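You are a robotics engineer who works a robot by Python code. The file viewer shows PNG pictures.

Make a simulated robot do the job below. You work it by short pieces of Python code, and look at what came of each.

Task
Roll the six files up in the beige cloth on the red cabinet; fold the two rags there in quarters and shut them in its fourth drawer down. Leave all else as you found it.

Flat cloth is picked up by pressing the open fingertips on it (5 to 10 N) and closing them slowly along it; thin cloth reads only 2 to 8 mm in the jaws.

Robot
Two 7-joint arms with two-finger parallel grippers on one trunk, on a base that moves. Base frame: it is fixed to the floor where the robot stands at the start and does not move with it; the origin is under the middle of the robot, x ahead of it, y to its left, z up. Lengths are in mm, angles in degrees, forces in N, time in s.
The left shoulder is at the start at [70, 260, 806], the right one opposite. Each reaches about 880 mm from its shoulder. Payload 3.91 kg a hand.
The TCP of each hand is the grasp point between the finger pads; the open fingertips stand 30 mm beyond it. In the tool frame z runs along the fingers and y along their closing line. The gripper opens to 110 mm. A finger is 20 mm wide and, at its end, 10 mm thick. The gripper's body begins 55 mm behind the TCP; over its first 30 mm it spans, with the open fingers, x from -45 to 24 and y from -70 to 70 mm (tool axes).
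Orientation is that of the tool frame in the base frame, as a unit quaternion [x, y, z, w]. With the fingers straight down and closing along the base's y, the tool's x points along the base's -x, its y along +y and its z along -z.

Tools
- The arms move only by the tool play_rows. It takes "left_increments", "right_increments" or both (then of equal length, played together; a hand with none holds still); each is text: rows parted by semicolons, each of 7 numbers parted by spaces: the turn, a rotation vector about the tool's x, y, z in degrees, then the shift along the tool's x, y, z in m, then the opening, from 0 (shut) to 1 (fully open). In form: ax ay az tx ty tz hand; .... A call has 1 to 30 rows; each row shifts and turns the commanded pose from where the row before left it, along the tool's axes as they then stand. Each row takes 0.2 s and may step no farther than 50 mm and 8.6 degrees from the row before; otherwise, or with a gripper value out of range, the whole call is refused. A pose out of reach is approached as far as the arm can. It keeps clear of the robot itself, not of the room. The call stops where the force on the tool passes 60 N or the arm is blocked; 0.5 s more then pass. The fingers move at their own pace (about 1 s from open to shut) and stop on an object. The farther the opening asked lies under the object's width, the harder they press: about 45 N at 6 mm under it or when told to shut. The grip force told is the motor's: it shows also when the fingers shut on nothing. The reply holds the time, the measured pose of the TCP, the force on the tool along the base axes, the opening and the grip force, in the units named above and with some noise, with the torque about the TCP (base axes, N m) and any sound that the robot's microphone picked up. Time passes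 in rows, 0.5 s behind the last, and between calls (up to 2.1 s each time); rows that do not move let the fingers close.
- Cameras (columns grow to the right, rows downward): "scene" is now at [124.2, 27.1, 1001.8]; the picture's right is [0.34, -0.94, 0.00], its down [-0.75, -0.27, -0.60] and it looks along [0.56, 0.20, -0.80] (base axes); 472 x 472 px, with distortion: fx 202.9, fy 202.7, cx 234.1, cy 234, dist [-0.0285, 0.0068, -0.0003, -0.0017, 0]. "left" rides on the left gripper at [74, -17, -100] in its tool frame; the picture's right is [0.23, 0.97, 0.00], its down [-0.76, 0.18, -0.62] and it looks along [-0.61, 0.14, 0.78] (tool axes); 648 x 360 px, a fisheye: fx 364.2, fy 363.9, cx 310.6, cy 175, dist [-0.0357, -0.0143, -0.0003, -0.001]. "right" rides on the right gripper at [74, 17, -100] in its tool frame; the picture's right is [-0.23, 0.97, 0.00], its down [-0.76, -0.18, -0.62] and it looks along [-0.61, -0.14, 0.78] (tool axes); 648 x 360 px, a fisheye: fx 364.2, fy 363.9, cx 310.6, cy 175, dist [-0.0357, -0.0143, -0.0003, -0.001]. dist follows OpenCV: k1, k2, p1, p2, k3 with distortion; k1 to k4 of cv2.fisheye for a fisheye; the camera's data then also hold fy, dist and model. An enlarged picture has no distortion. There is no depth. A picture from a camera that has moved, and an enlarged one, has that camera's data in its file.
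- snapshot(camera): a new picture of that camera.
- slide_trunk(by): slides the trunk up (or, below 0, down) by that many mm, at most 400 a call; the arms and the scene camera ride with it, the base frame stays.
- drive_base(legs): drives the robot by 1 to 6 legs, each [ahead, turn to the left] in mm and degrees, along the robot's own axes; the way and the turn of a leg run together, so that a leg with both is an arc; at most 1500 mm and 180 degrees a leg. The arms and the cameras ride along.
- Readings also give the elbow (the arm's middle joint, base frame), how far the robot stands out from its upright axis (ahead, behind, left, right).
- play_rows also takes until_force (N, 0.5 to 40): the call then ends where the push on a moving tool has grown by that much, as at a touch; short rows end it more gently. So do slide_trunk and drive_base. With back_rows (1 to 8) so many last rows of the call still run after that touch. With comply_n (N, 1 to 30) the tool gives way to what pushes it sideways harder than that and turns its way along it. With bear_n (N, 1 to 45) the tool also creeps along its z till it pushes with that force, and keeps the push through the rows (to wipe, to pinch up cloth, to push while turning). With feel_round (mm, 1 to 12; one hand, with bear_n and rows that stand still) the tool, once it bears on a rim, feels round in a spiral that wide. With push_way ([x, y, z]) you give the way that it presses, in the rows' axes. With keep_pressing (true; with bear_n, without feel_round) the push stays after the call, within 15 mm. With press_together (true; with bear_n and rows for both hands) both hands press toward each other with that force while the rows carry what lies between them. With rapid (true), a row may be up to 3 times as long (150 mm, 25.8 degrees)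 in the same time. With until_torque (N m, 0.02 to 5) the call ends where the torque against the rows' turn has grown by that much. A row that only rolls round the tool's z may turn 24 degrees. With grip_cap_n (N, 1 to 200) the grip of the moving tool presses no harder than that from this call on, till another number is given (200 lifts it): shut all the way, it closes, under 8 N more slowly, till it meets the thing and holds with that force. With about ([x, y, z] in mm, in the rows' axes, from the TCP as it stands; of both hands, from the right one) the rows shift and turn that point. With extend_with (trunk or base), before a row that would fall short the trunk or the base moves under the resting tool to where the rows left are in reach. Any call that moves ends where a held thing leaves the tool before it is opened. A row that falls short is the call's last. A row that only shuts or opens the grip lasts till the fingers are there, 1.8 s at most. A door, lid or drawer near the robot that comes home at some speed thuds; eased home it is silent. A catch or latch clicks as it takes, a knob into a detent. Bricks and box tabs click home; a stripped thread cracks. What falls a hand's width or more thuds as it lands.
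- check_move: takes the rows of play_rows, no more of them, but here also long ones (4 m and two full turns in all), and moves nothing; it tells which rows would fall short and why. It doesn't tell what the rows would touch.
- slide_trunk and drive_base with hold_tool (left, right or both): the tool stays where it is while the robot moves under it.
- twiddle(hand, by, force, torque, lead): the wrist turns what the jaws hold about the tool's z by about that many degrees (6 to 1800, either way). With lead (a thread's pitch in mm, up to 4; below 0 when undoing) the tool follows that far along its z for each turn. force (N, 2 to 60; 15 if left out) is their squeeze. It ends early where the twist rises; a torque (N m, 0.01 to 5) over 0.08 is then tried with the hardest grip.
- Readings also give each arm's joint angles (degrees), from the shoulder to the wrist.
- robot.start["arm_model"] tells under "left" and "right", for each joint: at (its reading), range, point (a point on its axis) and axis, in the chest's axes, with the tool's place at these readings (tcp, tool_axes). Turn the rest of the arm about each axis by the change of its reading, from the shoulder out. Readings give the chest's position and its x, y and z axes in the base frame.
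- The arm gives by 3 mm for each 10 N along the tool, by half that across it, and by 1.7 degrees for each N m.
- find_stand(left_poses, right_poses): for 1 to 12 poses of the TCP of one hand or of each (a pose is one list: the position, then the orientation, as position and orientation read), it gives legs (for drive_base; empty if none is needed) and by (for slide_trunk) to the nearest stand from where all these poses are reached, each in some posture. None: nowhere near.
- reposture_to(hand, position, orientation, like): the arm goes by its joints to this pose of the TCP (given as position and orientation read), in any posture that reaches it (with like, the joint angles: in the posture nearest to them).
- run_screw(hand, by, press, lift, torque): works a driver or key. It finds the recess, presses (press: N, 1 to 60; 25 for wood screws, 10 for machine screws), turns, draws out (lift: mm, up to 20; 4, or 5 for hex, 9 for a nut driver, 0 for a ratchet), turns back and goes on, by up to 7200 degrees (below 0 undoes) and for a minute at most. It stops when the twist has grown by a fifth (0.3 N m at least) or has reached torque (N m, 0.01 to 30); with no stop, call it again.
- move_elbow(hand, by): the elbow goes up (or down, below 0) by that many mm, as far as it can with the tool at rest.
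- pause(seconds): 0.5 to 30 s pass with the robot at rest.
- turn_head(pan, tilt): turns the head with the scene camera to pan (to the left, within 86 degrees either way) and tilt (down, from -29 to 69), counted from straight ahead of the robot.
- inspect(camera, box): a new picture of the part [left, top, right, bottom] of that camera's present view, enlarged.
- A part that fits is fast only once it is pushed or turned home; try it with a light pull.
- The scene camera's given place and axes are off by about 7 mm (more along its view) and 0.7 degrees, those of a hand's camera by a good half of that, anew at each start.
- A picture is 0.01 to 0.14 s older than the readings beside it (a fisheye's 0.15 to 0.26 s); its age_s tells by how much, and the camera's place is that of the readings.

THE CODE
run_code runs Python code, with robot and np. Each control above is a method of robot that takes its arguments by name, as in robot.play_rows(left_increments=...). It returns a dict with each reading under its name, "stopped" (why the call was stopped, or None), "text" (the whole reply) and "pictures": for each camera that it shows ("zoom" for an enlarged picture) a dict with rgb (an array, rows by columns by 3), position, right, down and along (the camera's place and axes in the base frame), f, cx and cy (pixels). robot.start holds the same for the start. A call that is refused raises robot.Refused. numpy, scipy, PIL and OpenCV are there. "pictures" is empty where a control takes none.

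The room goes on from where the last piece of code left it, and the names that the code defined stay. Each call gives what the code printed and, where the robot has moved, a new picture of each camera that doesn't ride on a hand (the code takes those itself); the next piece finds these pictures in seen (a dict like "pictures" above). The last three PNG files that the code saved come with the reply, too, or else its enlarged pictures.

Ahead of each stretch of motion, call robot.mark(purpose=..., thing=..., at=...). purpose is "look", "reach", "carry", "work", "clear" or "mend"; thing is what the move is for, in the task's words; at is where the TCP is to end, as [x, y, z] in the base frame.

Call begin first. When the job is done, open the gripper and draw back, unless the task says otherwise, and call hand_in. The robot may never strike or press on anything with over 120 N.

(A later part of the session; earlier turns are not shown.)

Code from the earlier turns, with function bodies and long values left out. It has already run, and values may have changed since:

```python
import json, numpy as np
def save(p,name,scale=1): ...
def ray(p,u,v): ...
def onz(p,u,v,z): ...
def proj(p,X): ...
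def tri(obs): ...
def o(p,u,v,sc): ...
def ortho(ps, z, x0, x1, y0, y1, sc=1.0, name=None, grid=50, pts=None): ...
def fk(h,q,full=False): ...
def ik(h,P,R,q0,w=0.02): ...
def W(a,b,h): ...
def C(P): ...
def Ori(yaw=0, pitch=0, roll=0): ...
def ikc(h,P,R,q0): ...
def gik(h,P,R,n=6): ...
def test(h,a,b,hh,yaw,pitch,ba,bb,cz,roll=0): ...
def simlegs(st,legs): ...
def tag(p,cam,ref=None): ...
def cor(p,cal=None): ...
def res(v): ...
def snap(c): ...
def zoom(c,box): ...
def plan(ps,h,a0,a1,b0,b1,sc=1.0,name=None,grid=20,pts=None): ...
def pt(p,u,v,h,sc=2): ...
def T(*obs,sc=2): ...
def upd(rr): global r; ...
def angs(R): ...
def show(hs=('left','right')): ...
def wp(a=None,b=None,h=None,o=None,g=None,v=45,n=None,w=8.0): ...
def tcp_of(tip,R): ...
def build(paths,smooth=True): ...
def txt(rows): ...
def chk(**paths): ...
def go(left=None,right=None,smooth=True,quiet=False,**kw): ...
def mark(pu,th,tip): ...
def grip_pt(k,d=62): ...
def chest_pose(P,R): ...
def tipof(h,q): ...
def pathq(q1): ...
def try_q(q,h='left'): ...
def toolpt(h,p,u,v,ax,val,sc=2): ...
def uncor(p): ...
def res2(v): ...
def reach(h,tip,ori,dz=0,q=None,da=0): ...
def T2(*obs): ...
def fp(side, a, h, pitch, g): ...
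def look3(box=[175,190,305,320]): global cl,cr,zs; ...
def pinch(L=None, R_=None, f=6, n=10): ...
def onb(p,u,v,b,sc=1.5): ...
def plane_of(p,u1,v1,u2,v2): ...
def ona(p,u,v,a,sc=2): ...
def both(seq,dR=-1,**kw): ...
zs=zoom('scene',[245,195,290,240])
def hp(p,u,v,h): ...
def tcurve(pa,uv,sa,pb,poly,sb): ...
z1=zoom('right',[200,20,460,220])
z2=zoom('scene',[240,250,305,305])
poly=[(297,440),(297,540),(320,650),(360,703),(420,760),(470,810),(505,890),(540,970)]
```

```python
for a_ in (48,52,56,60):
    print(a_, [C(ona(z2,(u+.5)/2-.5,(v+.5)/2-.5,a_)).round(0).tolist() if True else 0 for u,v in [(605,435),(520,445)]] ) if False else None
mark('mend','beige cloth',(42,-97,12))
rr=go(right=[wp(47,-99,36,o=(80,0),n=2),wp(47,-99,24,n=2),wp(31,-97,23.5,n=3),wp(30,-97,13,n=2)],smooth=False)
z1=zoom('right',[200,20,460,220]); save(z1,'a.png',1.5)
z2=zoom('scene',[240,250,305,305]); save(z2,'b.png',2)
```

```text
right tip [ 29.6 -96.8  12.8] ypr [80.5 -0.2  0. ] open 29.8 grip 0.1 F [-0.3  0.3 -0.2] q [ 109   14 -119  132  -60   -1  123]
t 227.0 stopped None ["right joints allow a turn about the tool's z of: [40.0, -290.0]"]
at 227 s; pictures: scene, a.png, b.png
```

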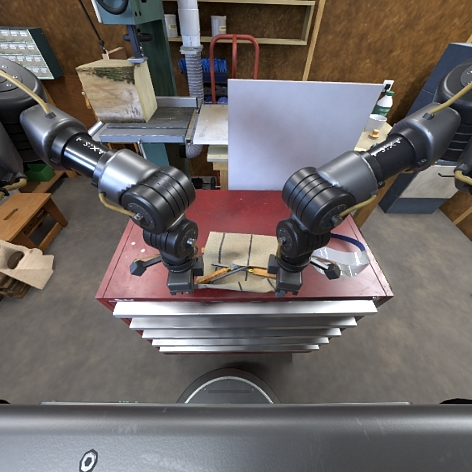

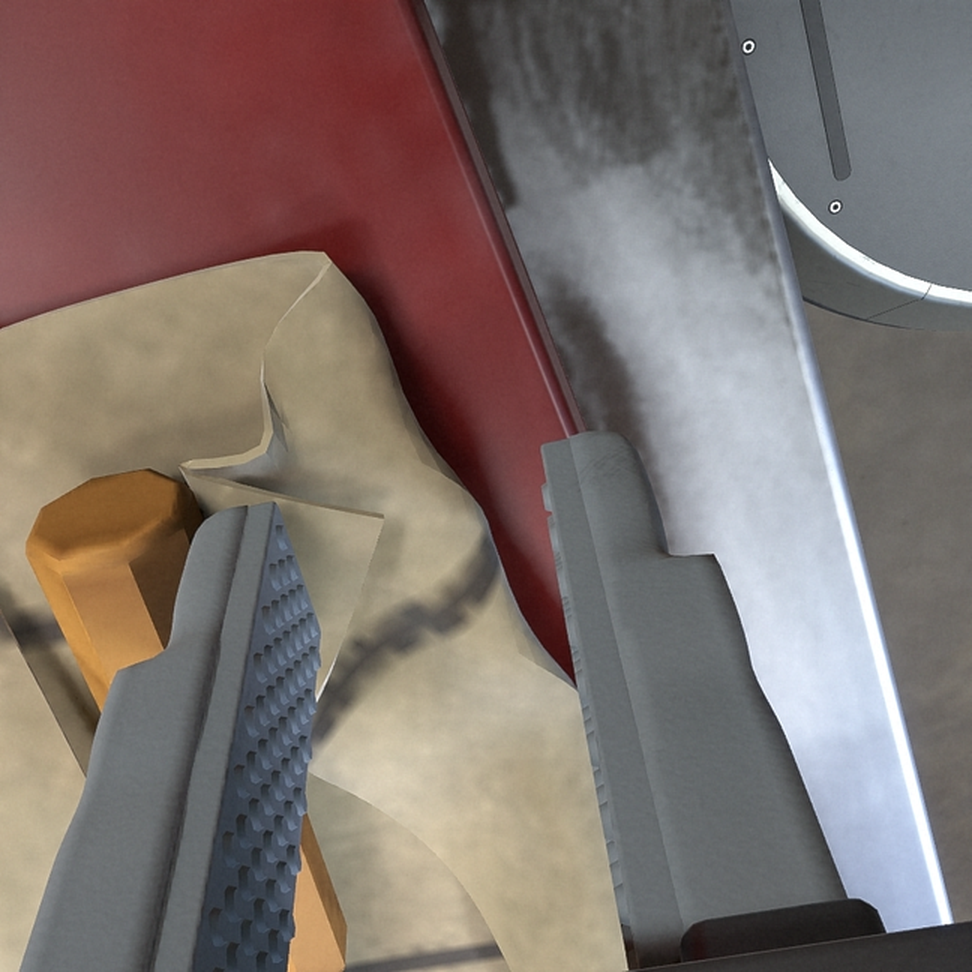

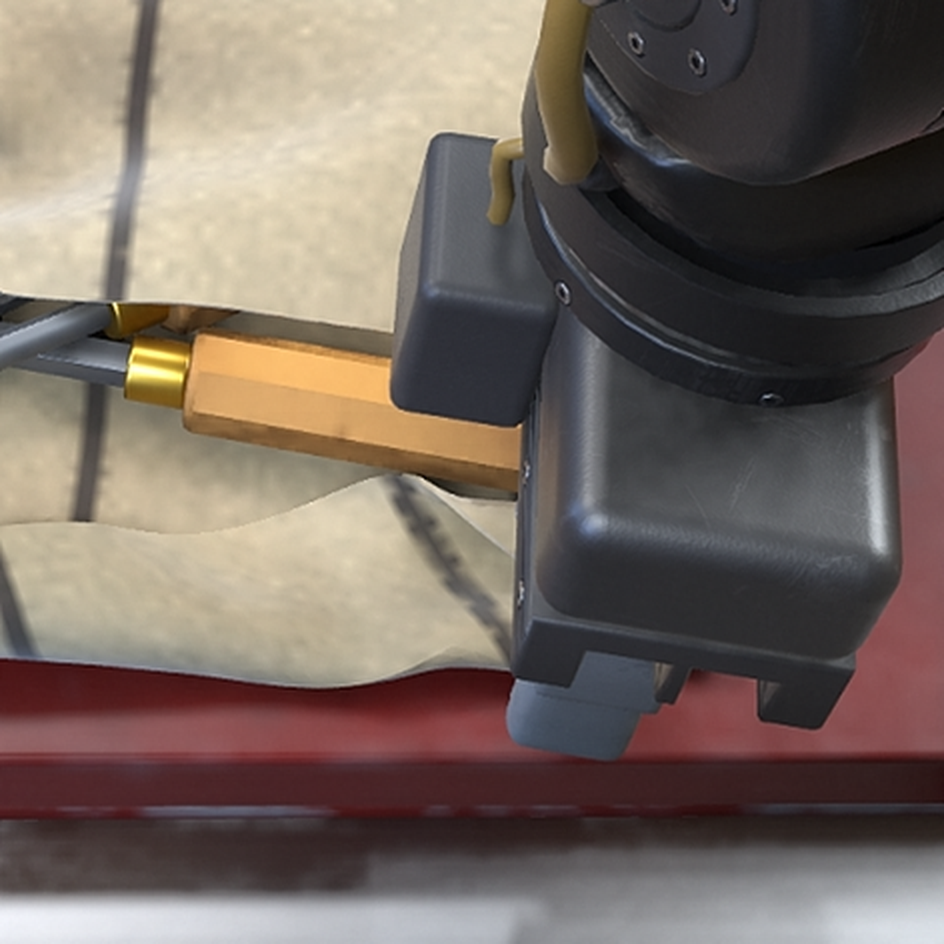

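```python
rr=go(right=[wp(35,-98,22,n=2)],smooth=False)
z1=zoom('right',[200,20,460,220]); save(z1,'a.png',1.5)
z2=zoom('scene',[240,250,305,305]); save(z2,'b.png',2)
```

```text
right tip [ 35.4 -98.1  21.8] ypr [80.6 -0.2  0. ] open 29.8 grip 0.0 F [-0.4  0.4 -0.5] q [ 110   15 -118  131  -60    1  122]
t 227.8 stopped None ["right joints allow a turn about the tool's z of: [50.0, -290.0]"]
at 228 s; pictures: scene, a.png, b.png
```

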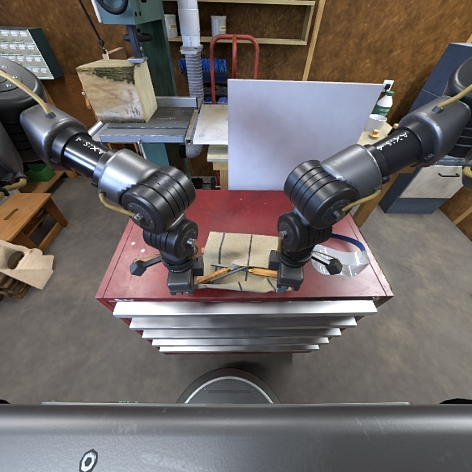

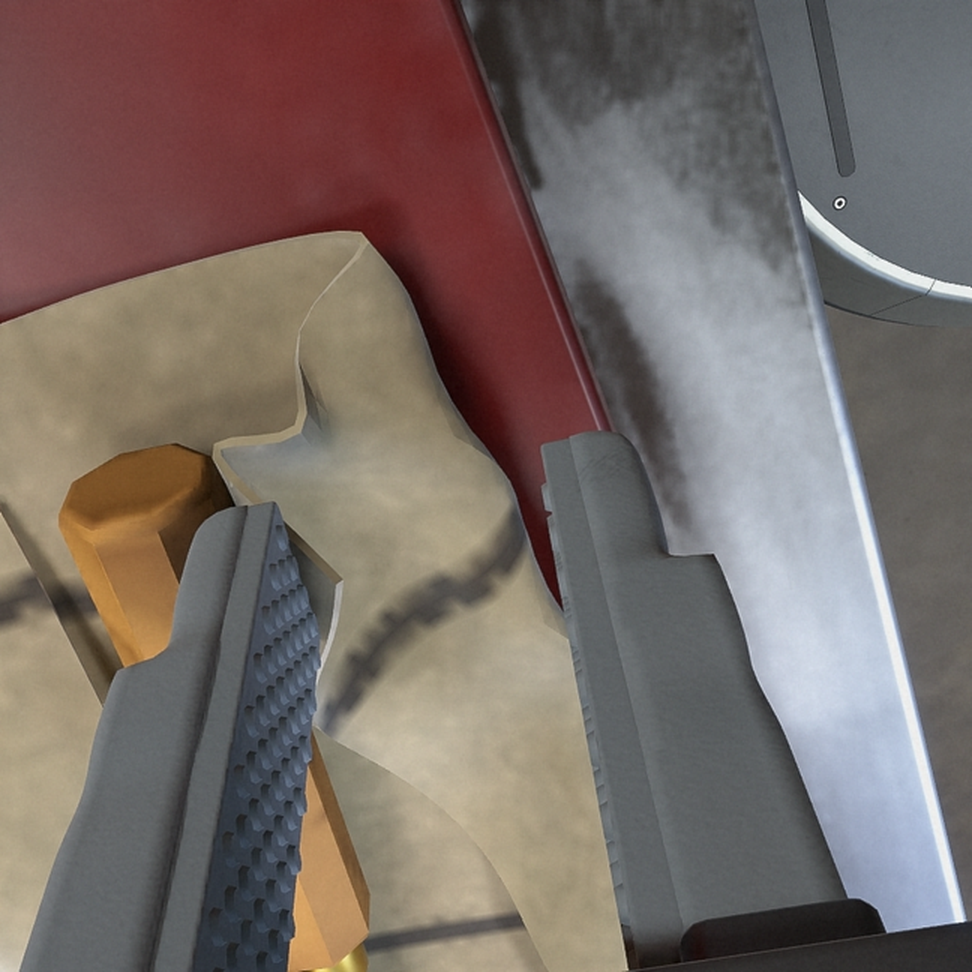

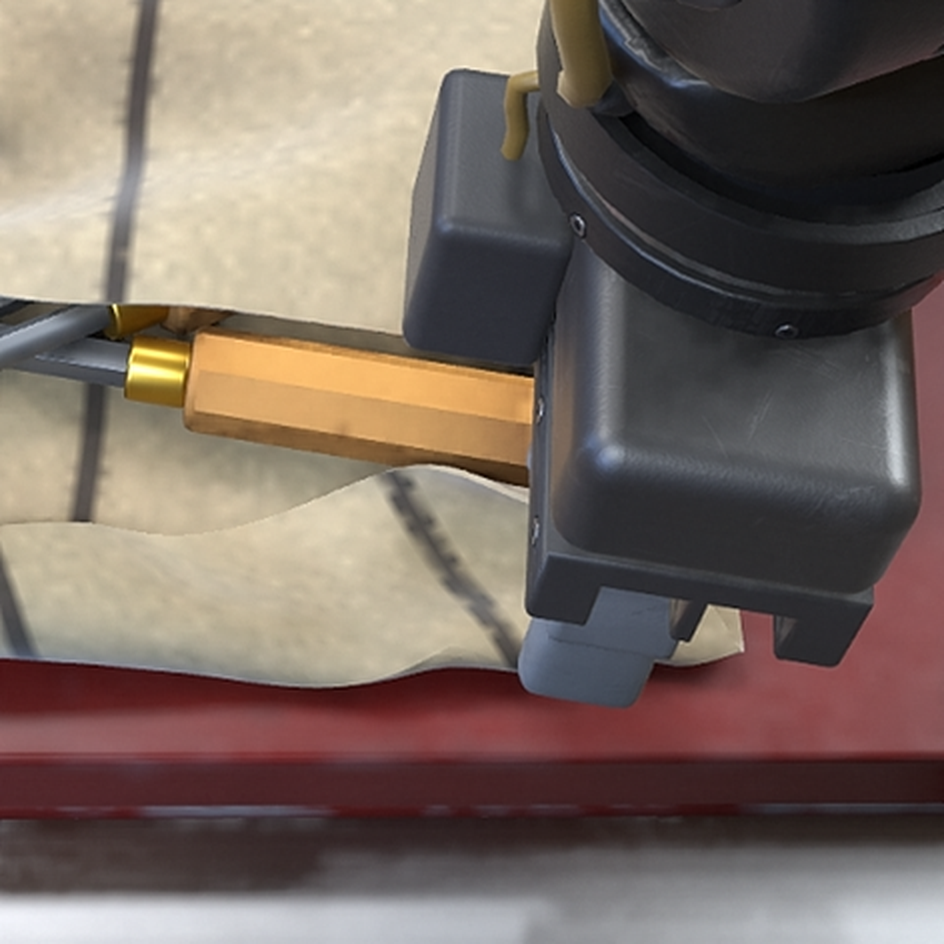

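```python
chk(right=[wp(51,-100,18,o=(80,15),g=0,n=7)])
rr=go(right=[wp(51,-100,18,o=(80,15),g=0,n=7),wp(n=2)],smooth=False)
z1=zoom('right',[200,20,460,220]); save(z1,'a.png',1.5)
```

```text
{'right': 7}
every row is in reach
right tip [  50.8 -100.4   18.4] ypr [79.8 15.1  0.2] open 1.6 grip 8.0 F [-0.5  0.4 -0.1] q [ 111    8 -121  139  -65  -18  136]
t 229.7 stopped None ["right joints allow a turn about the tool's z of: [30.0, -310.0]"]
at 230 s; pictures: scene, a.png
```

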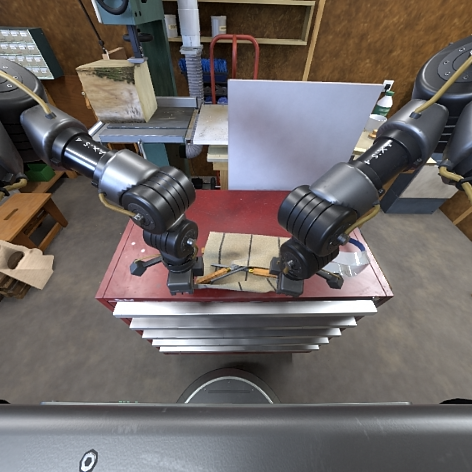

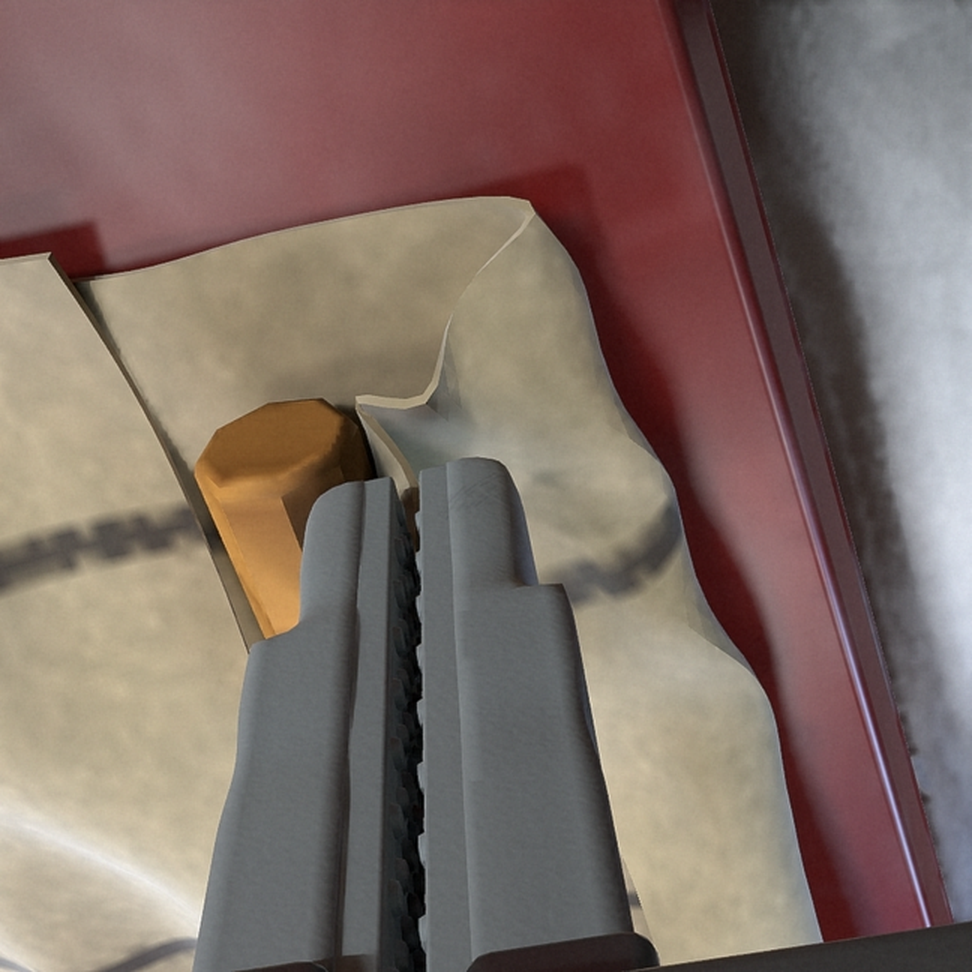

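```python
mark('mend','beige cloth',(-12,-118,10))
rr=go(left=[wp(20,137,16,n=3),wp(12,137,12,o=(-95,0),n=3),wp(8,137,7,n=2)],right=[wp(30,-110,34,o=(82,5),n=3),wp(2,-116,26,o=(84,0),n=3),wp(-12,-116,10,n=2)])
look3()
```

```text
left tip [  8.2 136.3   6.6] ypr [-94.8   0.2   0.3] open 1.8 grip 44.6 F [ 1.  -0.5 -0.1] q [ 104   10 -113  133  -66   -3  114]
right tip [ -12.1 -116.1    9.9] ypr [83.9  0.3  0.1] open 1.6 grip 7.5 F [-0.3  0.4 -0.3] q [ 109   14 -120  142  -60   -7  128]
t 231.7 stopped None ["left joints allow a turn about the tool's z of: [280.0, -50.0]", "right joints allow a turn about the tool's z of: [40.0, -300.0]"]
at 232 s; pictures: scene, a.png, b.png
```

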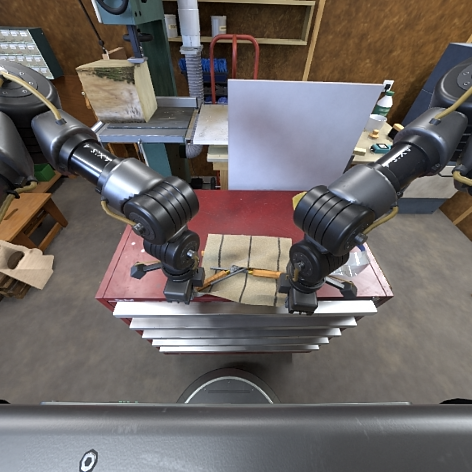

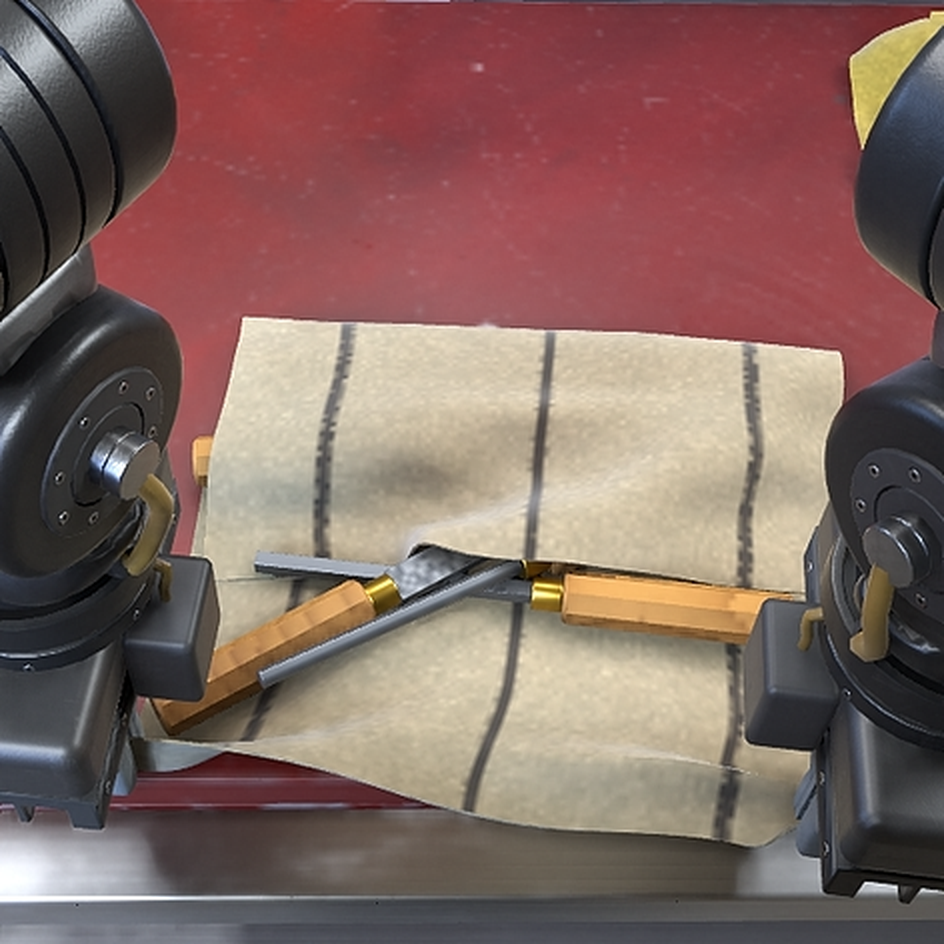

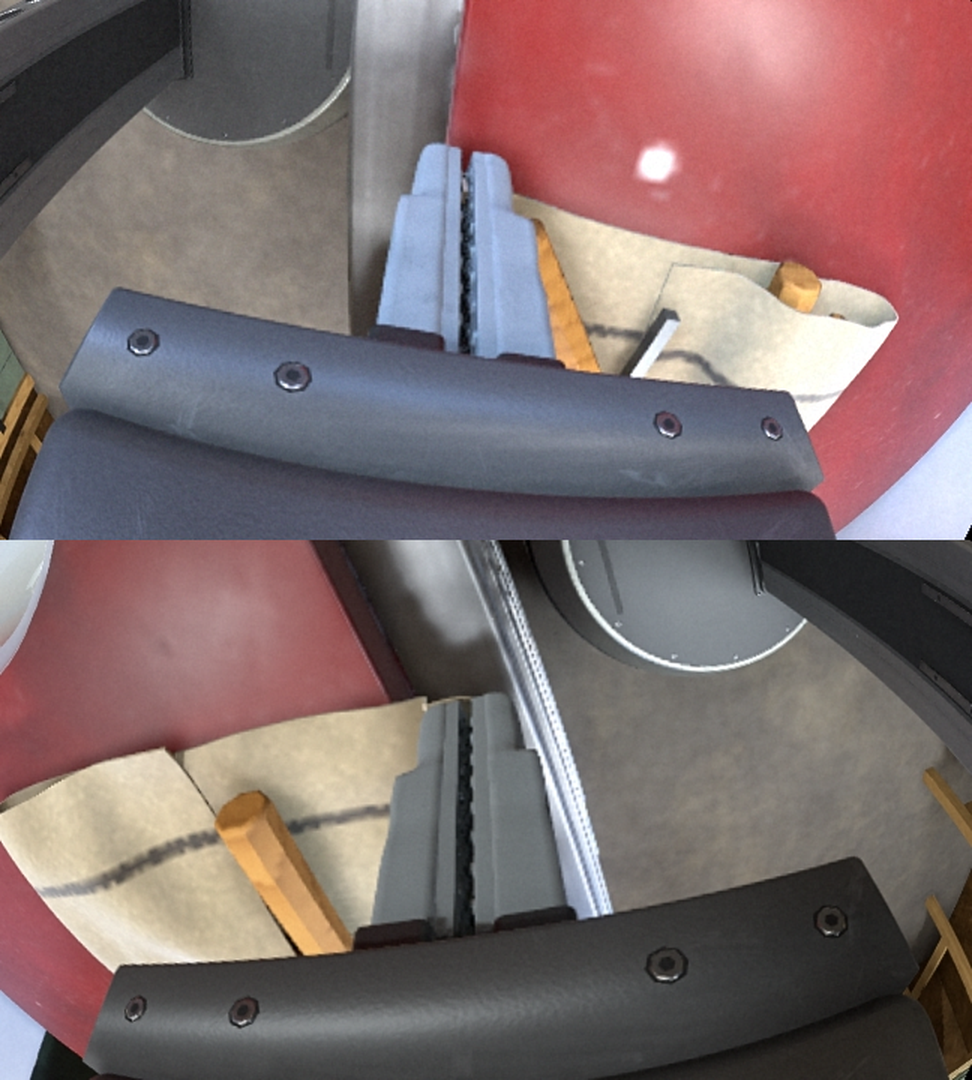

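```python
mark('mend','six files',(72,130,48))
rr=go(left=[wp(28,135,32,n=4),wp(72,130,48,n=6)],right=[wp(8,-117,32,n=4),wp(52,-122,50,n=6)])
look3()
```

```text
left tip [ 72.  130.5  48.2] ypr [-94.8   0.1   0.2] open 1.8 grip 45.4 F [ 0.1 -0.2 -0.1] q [ 109   13 -111  122  -67    7  102]
right tip [  52.  -122.    49.9] ypr [83.8  0.3  0.1] open 1.6 grip 8.1 F [-0.5  0.6 -0.3] q [ 115   19 -119  131  -60    5  114]
t 234.1 stopped None ["left joints allow a turn about the tool's z of: [270.0, -70.0]", "right joints allow a turn about the tool's z of: [50.0, -280.0]"]
at 234 s; pictures: scene, a.png, b.png
```

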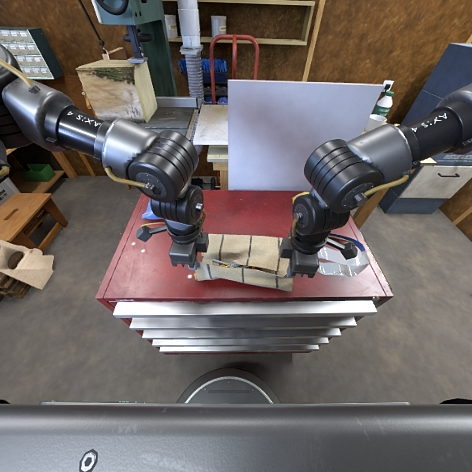

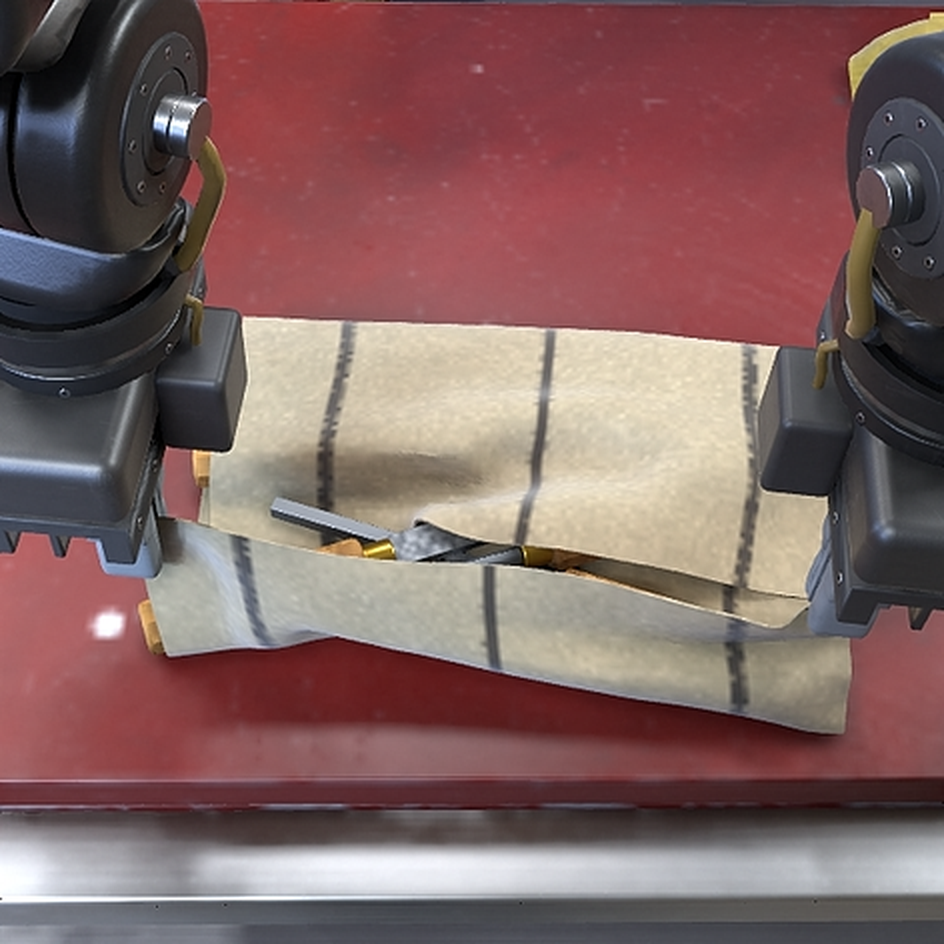

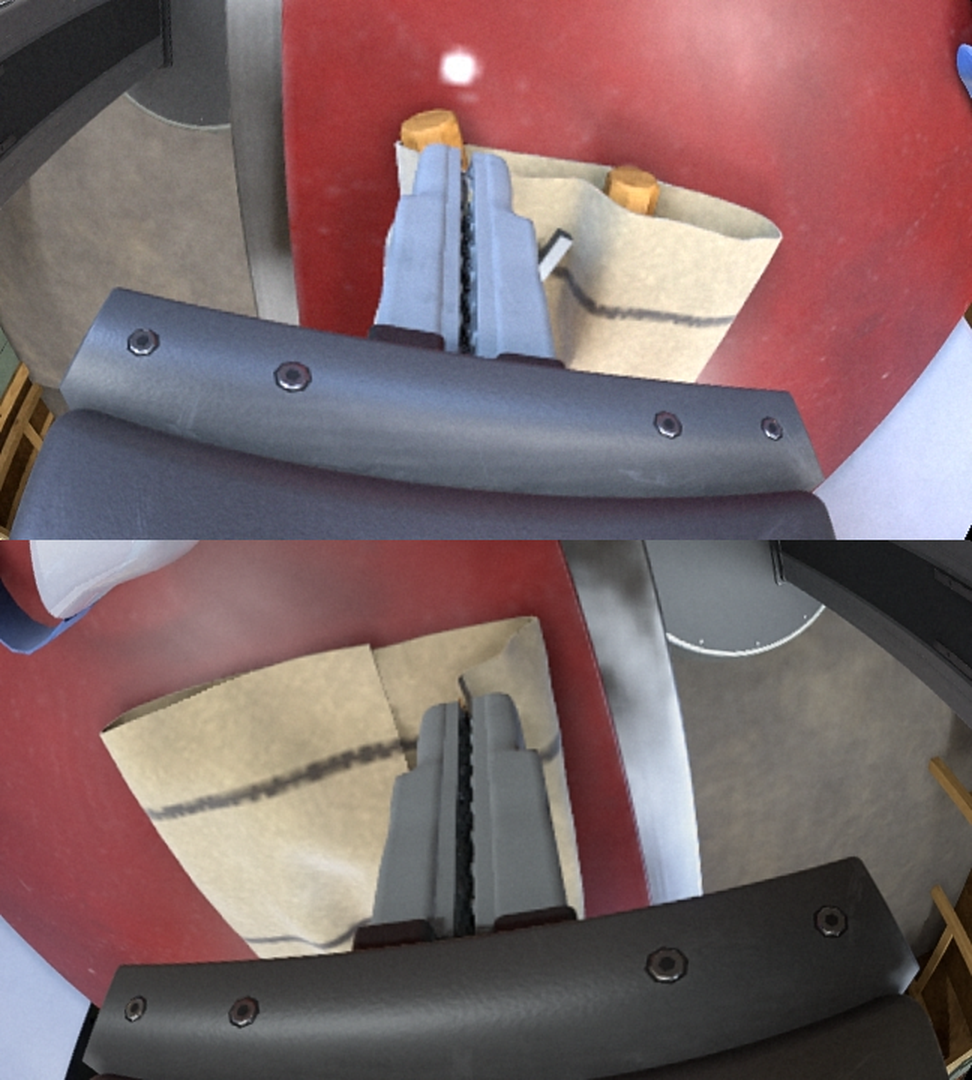

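```python
mark('mend','beige cloth',(11,136,8))
rr=go(left=[wp(30,135,32,n=3),wp(11,136,8,n=3)],right=[wp(8,-117,32,n=3),wp(-10,-116,10,n=3)],quiet=True)
mark('clear','beige cloth',(50,175,45))
rr=go(left=[wp(6,136,9,g=14,n=2),wp(8,150,34,g=14,n=2),wp(55,178,45,o=(-90,0),g=14,n=3)],right=[wp(-15,-116,11,g=14,n=2),wp(-10,-118,40,g=30,n=2),wp(10,-110,70,o=(110,0),g=50,n=3,w=12)],grip_cap_n=200)
look3()
```

```text
Traceback (most recent call last):
  File "code108", line 4, in <module>
    rr=go(left=[wp(6,136,9,g=14,n=2),wp(8,150,34,g=14,n=2),wp(55,178,45,o=(-90,0),g=14,n=3)],right=[wp(-15,-116,11,g=14,n=2),wp(-10,-118,40,g=30,n=2),wp(10,-110,70,o=(110,0),g=50,n=3,w=12)],grip_cap_n=200)
  File "code18", line 65, in go
    rr=robot.play_rows(**{h+'_increments':txt(v[i:i+30]) for h,v in rows.items()},**kw);upd(rr)
Refused: row 5 steps farther than a row can; nothing moved
at 236 s; pictures: scene
```

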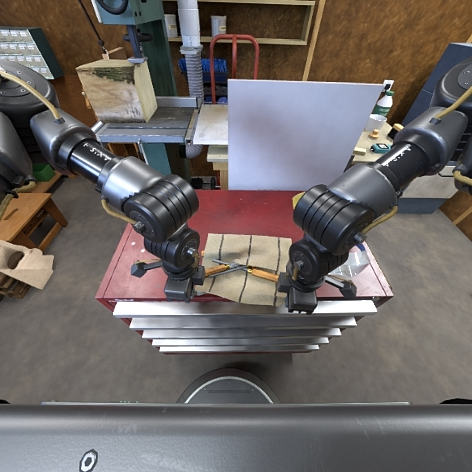

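```python
rr=go(left=[wp(6,136,9,g=14,n=2),wp(8,150,34,g=14,n=2),wp(55,178,45,o=(-90,0),g=14,n=4)],right=[wp(-15,-116,11,g=14,n=2),wp(-10,-118,40,g=30,n=2),wp(10,-110,70,o=(108,0),g=50,n=4)],grip_cap_n=200)
look3()
```

```text
left tip [ 54.7 178.1  45. ] ypr [-90.5   0.2  -0. ] open 13.8 grip 0.1 F [ 0.3 -0.2 -0.1] q [ 110   20 -112  129  -67    5  106]
right tip [   9.9 -110.2   70.7] ypr [107.9  -0.1  -0.3] open 49.6 grip 0.1 F [-0.5  0.5 -0.5] q [ 118   17 -114  139  -60    6  101]
t 237.9 stopped None ["left joints allow a turn about the tool's z of: [270.0, -60.0]", "right joints allow a turn about the tool's z of: [70.0, -270.0]"]
at 238 s; pictures: scene, a.png, b.png
```

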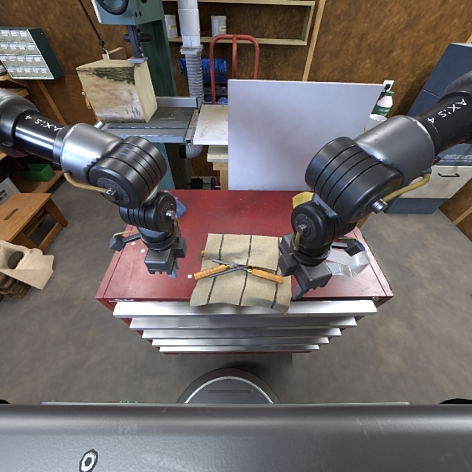

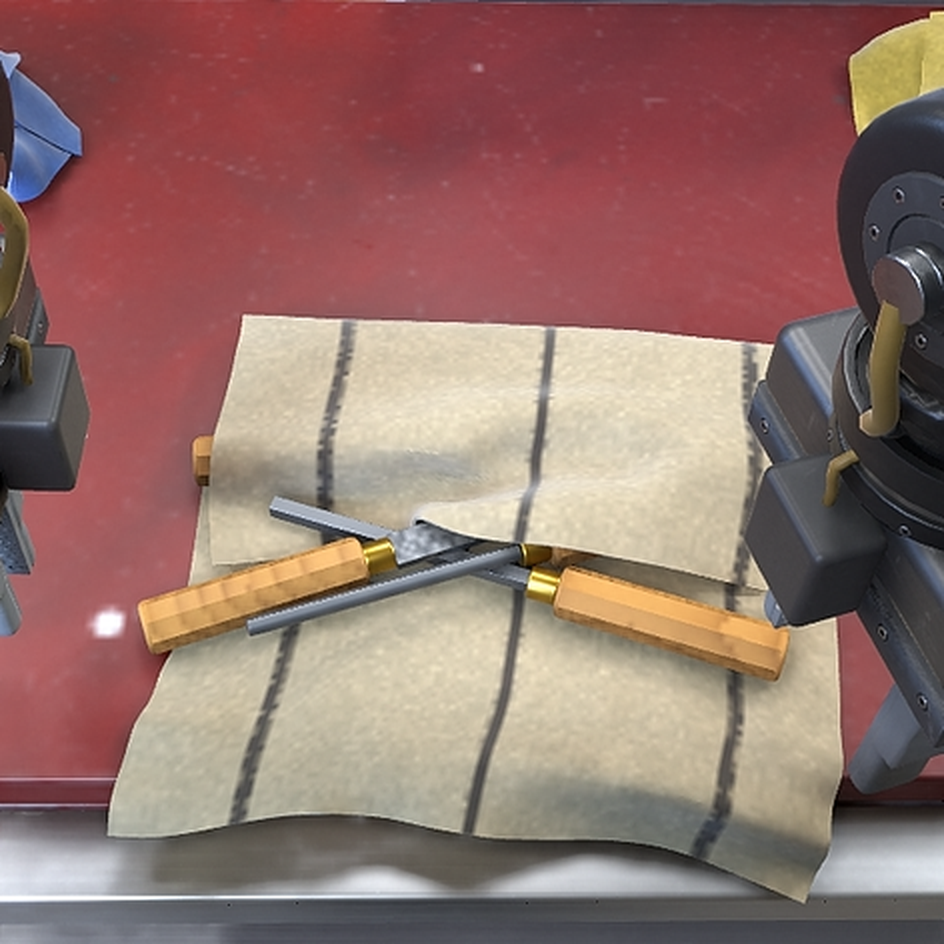

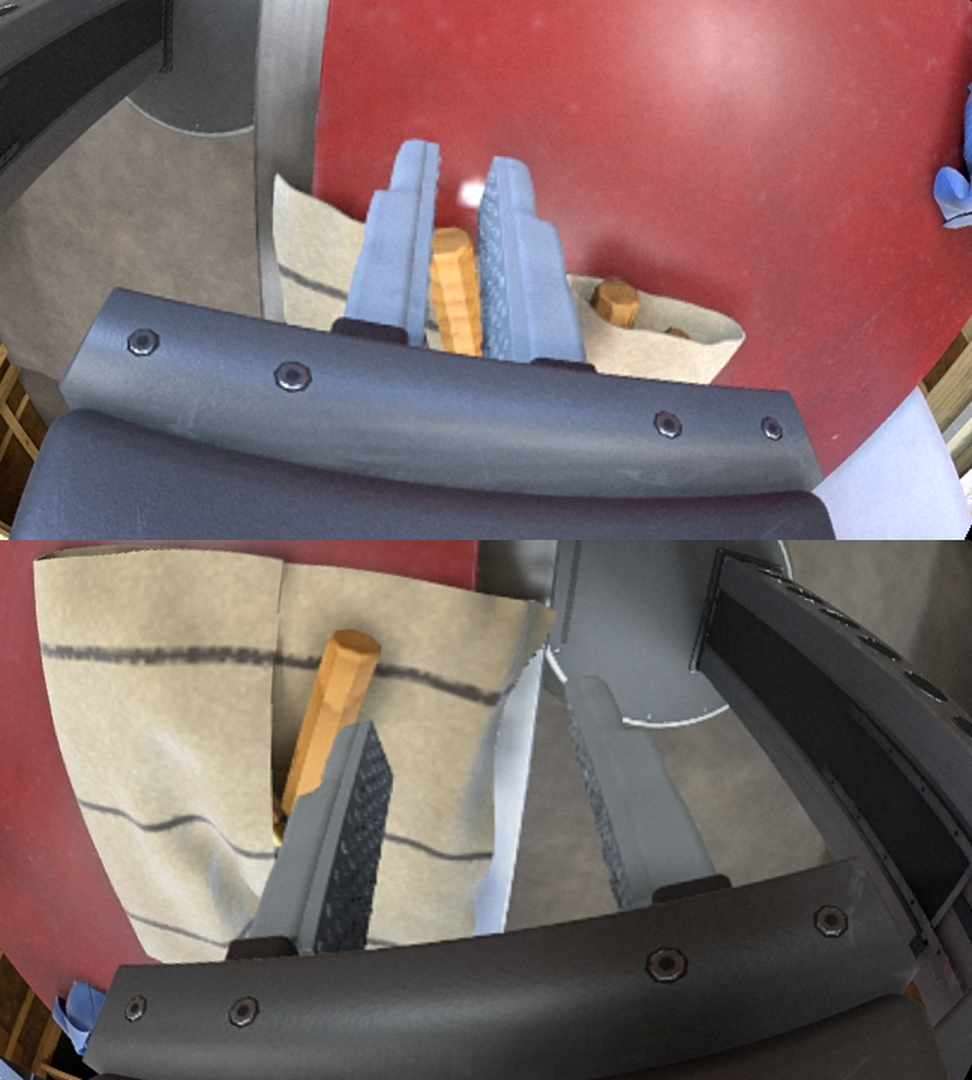

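```python
zs2=zoom('scene',[185,220,300,320])
plan(zs2,12,-60,240,-170,170,sc=3,name='a.png')
z3=zoom('left',[250,110,520,280]); save(z3,'b.png',1.5)
z1=zoom('right',[10,0,330,300]); save(z1,'c.png',1.5)
```

```text
at 238 s; pictures: a.png, b.png, c.png
```

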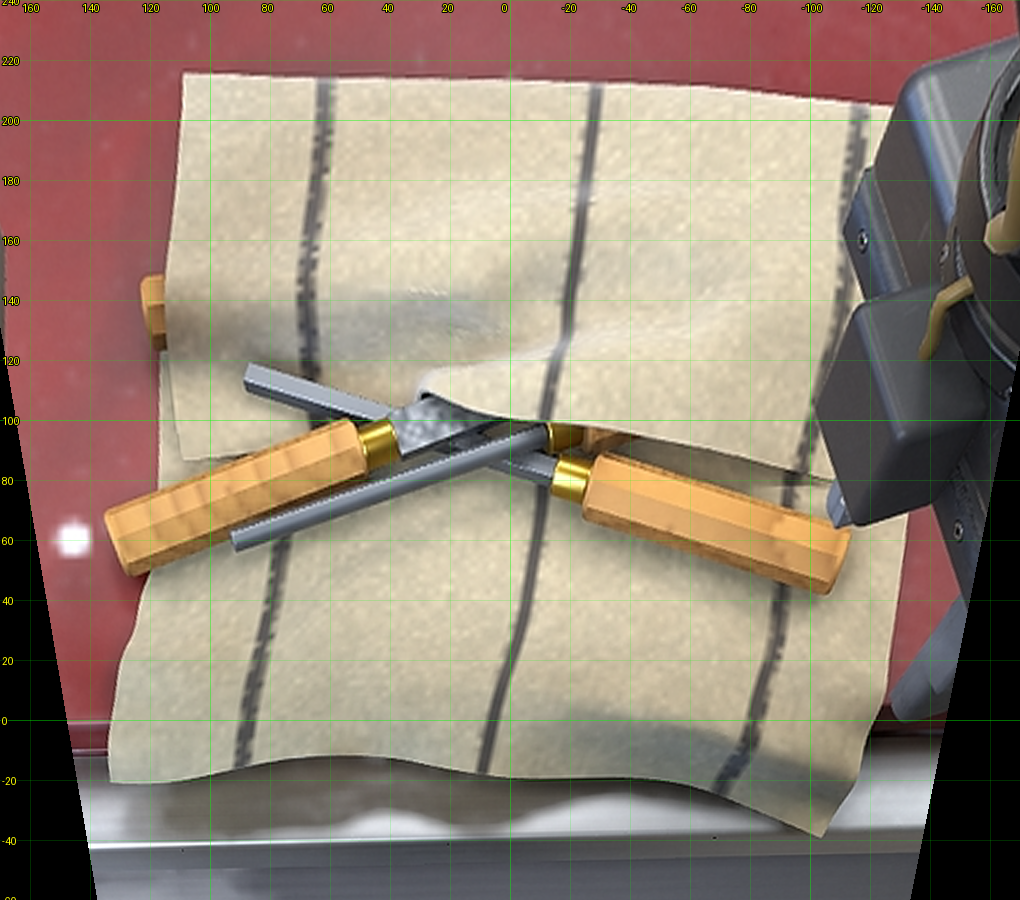

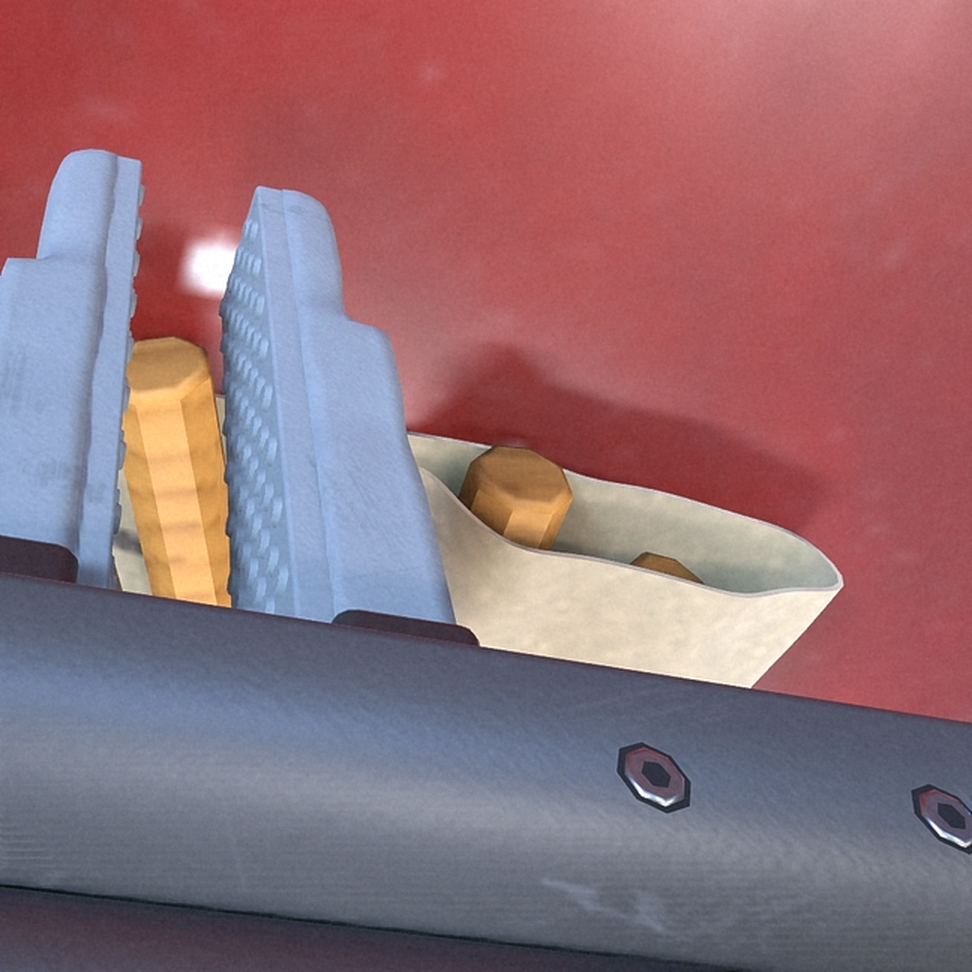

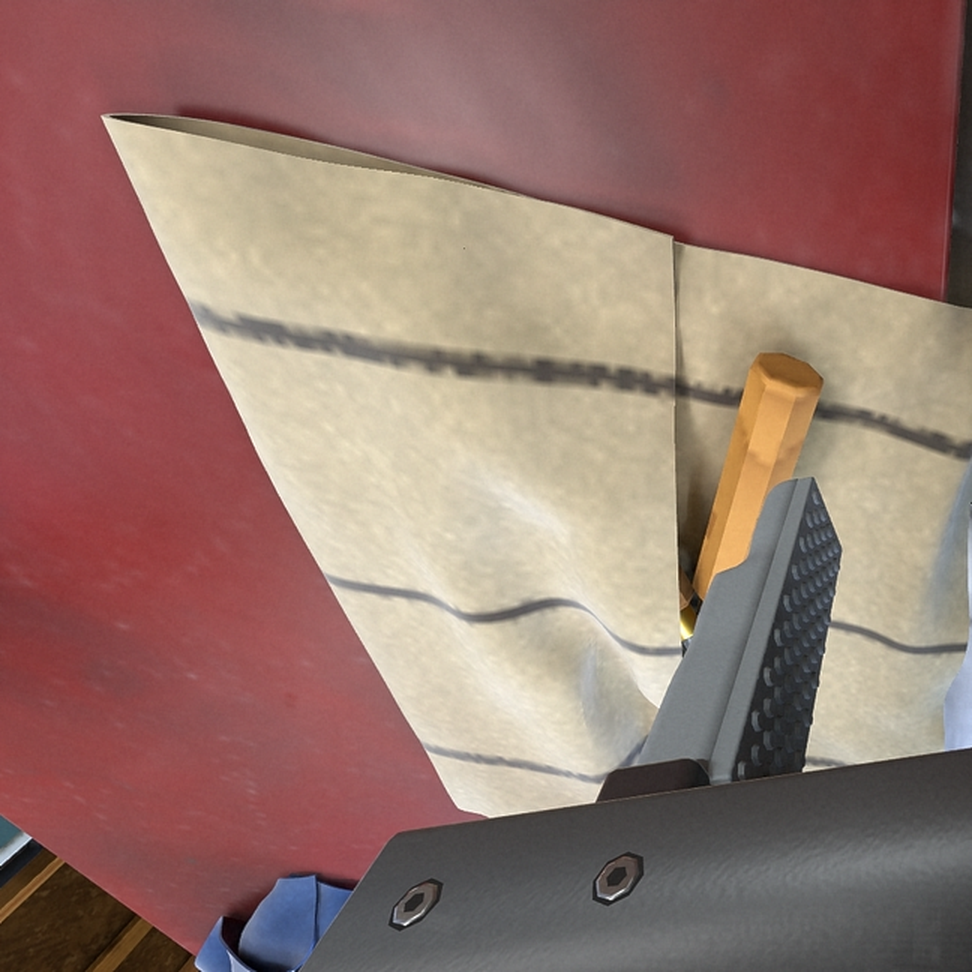

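```python
for h in (2,5,8):
    print(h,'rear-left lower rim',pt(z3,655,553,h,1.5).round(0),'front-left lower rim',pt(z3,515,447,h,1.5).round(0),'rasp lower',pt(z3,165,337,h,1.5).round(0))
for h in (20,23,26):
    print(h,'front-left top rim',pt(z3,520,508,h,1.5).round(0),'rasp top rim',pt(z3,165,390,h,1.5).round(0),'flap edge',pt(z3,535,548,h,1.5).round(0),pt(z3,660,572,h,1.5).round(0),pt(z3,740,594,h,1.5).round(0))
print('base edge',pt(z3,470,441,1,1.5).round(0),pt(z3,650,490,1,1.5).round(0),pt(z3,770,526,1,1.5).round(0))
print('butt', T2((z3,520,508,1.5),(zs,193,460,2)),T2((z3,165,390,1.5),(zs,143,622,2)))
for tip in [(58,135,21),(136,110,21),(170,105,90)]:
    for y in (-180,):
        q,e=reach('left',tip,(y,0,-48));print(tip,y,np.round(q),e)
```

```text
2 rear-left lower rim [180. 100.   2.] front-left lower rim [138. 122.   2.] rasp lower [ 62. 133.   2.]
5 rear-left lower rim [178. 103.   5.] front-left lower rim [136. 124.   5.] rasp lower [ 62. 135.   5.]
8 rear-left lower rim [175. 105.   8.] front-left lower rim [135. 127.   8.] rasp lower [ 62. 137.   8.]
20 front-left top rim [135. 121.  20.] rasp top rim [ 63. 135.  20.] flap edge [142. 112.  20.] [169. 111.  20.] [189. 109.  20.]
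23 front-left top rim [133. 124.  23.] rasp top rim [ 62. 137.  23.] flap edge [140. 115.  23.] [167. 114.  23.] [186. 111.  23.]
26 front-left top rim [131. 127.  26.] rasp top rim [ 62. 139.  26.] flap edge [138. 117.  26.] [165. 117.  26.] [183. 114.  26.]
base edge [129. 121.   1.] [171. 116.   1.] [201. 112.   1.]
butt ([133.8, 121.0, 18.2], [1.8, 1.8]) ([61.6, 131.4, 14.3], [1.8, 1.8])
(58, 135, 21) -180 [  88.   50. -111.  127.  -26.    2.  -22.] 0.0018550407876723003
(136, 110, 21) -180 [  93.   41. -117.  112.  -21.   11.  -20.] 0.001569582744902128
(170, 105, 90) -180 [ 101.   39. -115.  108.  -24.   19.  -14.] 0.0014147652885058593
at 238 s; pictures: none, as the robot has not moved
```

```python
mark('mend','rasp (one of the six files)',(74,84,23))
o_=(-180,0,-48)
go(left=[wp(56,158,50,o=o_,g=30),wp(58,134,23,v=14)],quiet=True)
rr=go(left=[wp(74,84,23,v=6)],smooth=False,until_force=5)
look3()
```

```text
left tip [74.1 84.4 22.4] ypr [-179.9   -0.   -48.4] open 30.8 grip 0.1 F [ 0.5  0.  -0.5] q [  82   43 -102  123  -31   -2  -18]
t 244.0 stopped None ["left joints allow a turn about the tool's z of: [150.0, -190.0]"]
at 244 s; pictures: scene, a.png, b.png
```

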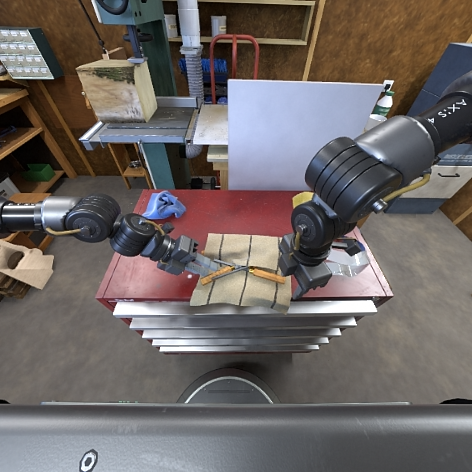

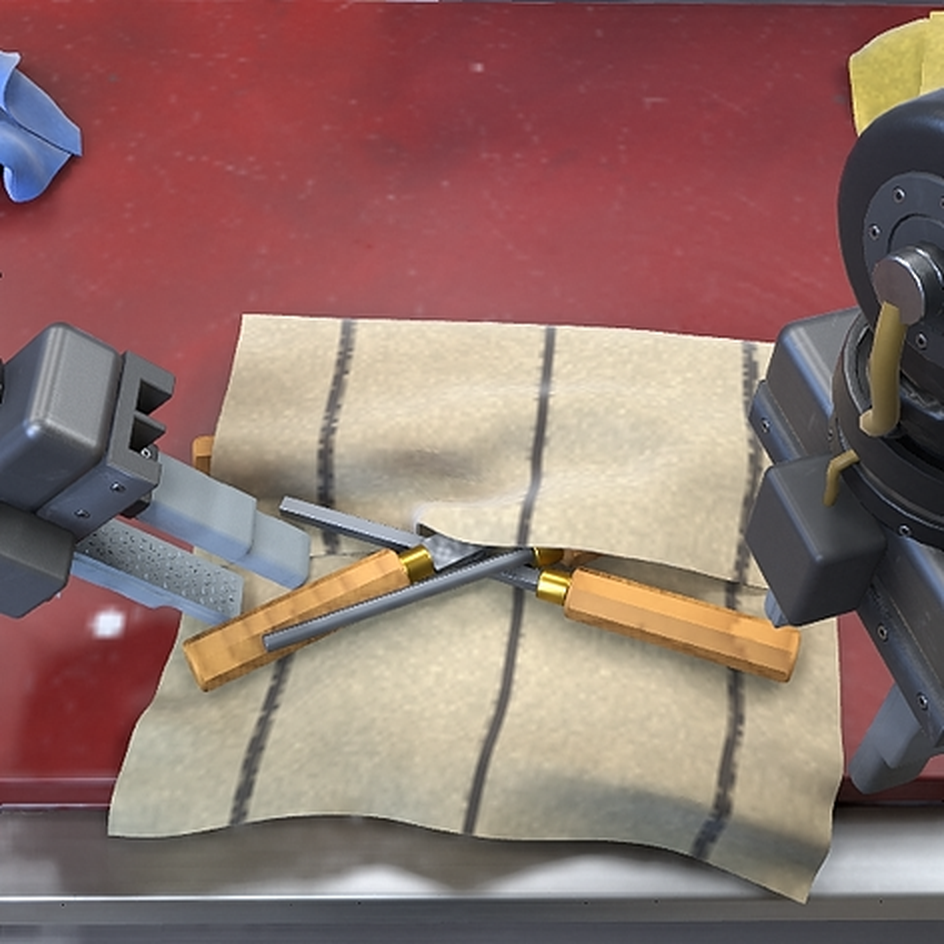

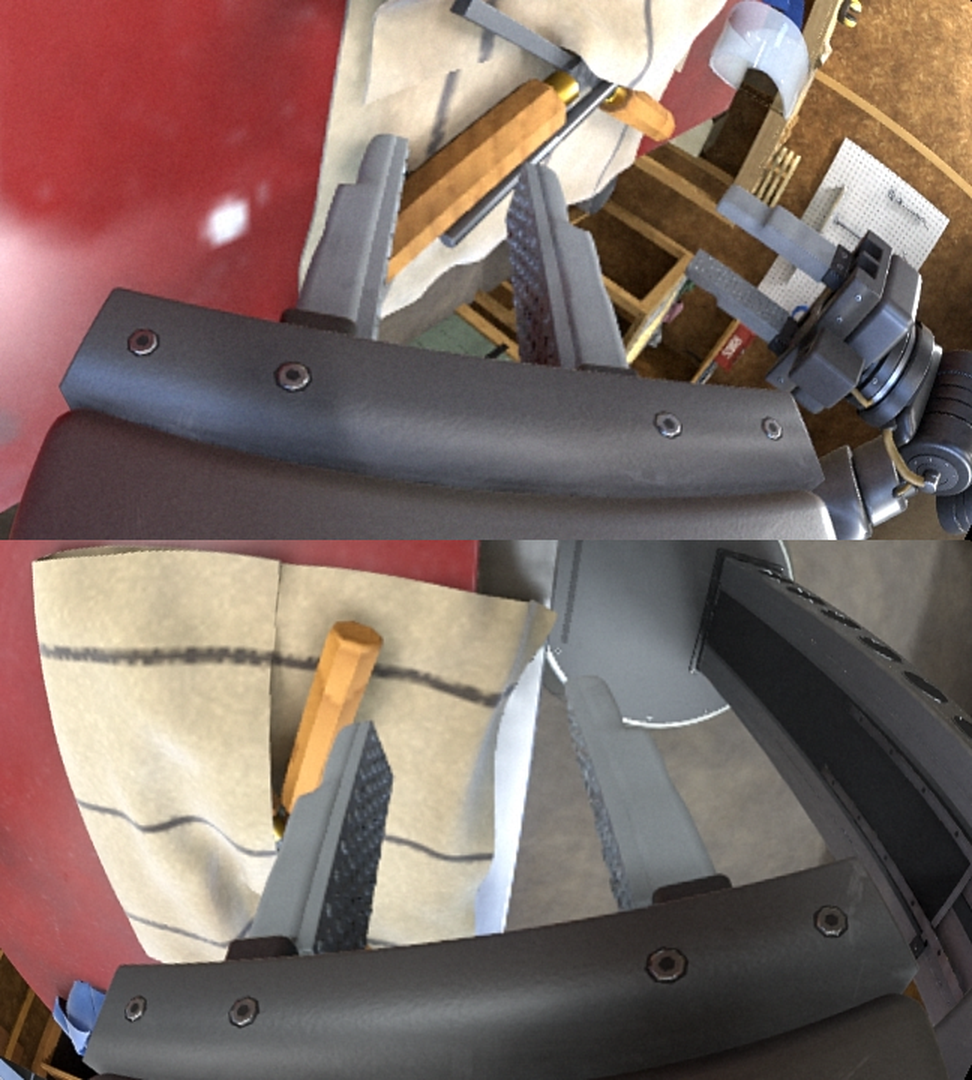

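```python
mark('mend','file under the flap',(133,86,22))
go(left=[wp(82,120,30,v=20),wp(128,126,26,v=24),wp(135,120,22.5,n=1)],quiet=True)
rr=go(left=[wp(133,86,22.5,v=6)],smooth=False,until_force=5)
look3()
```

```text
left tip [133.9  85.7  22.5] ypr [-179.9    0.1  -48.4] open 30.8 grip 0.0 F [ 0.5 -0.2 -0.2] q [  84   40 -101  111  -32    7  -21]
t 247.3 stopped None ["left joints allow a turn about the tool's z of: [160.0, -200.0]"]
at 247 s; pictures: scene, a.png, b.png
```

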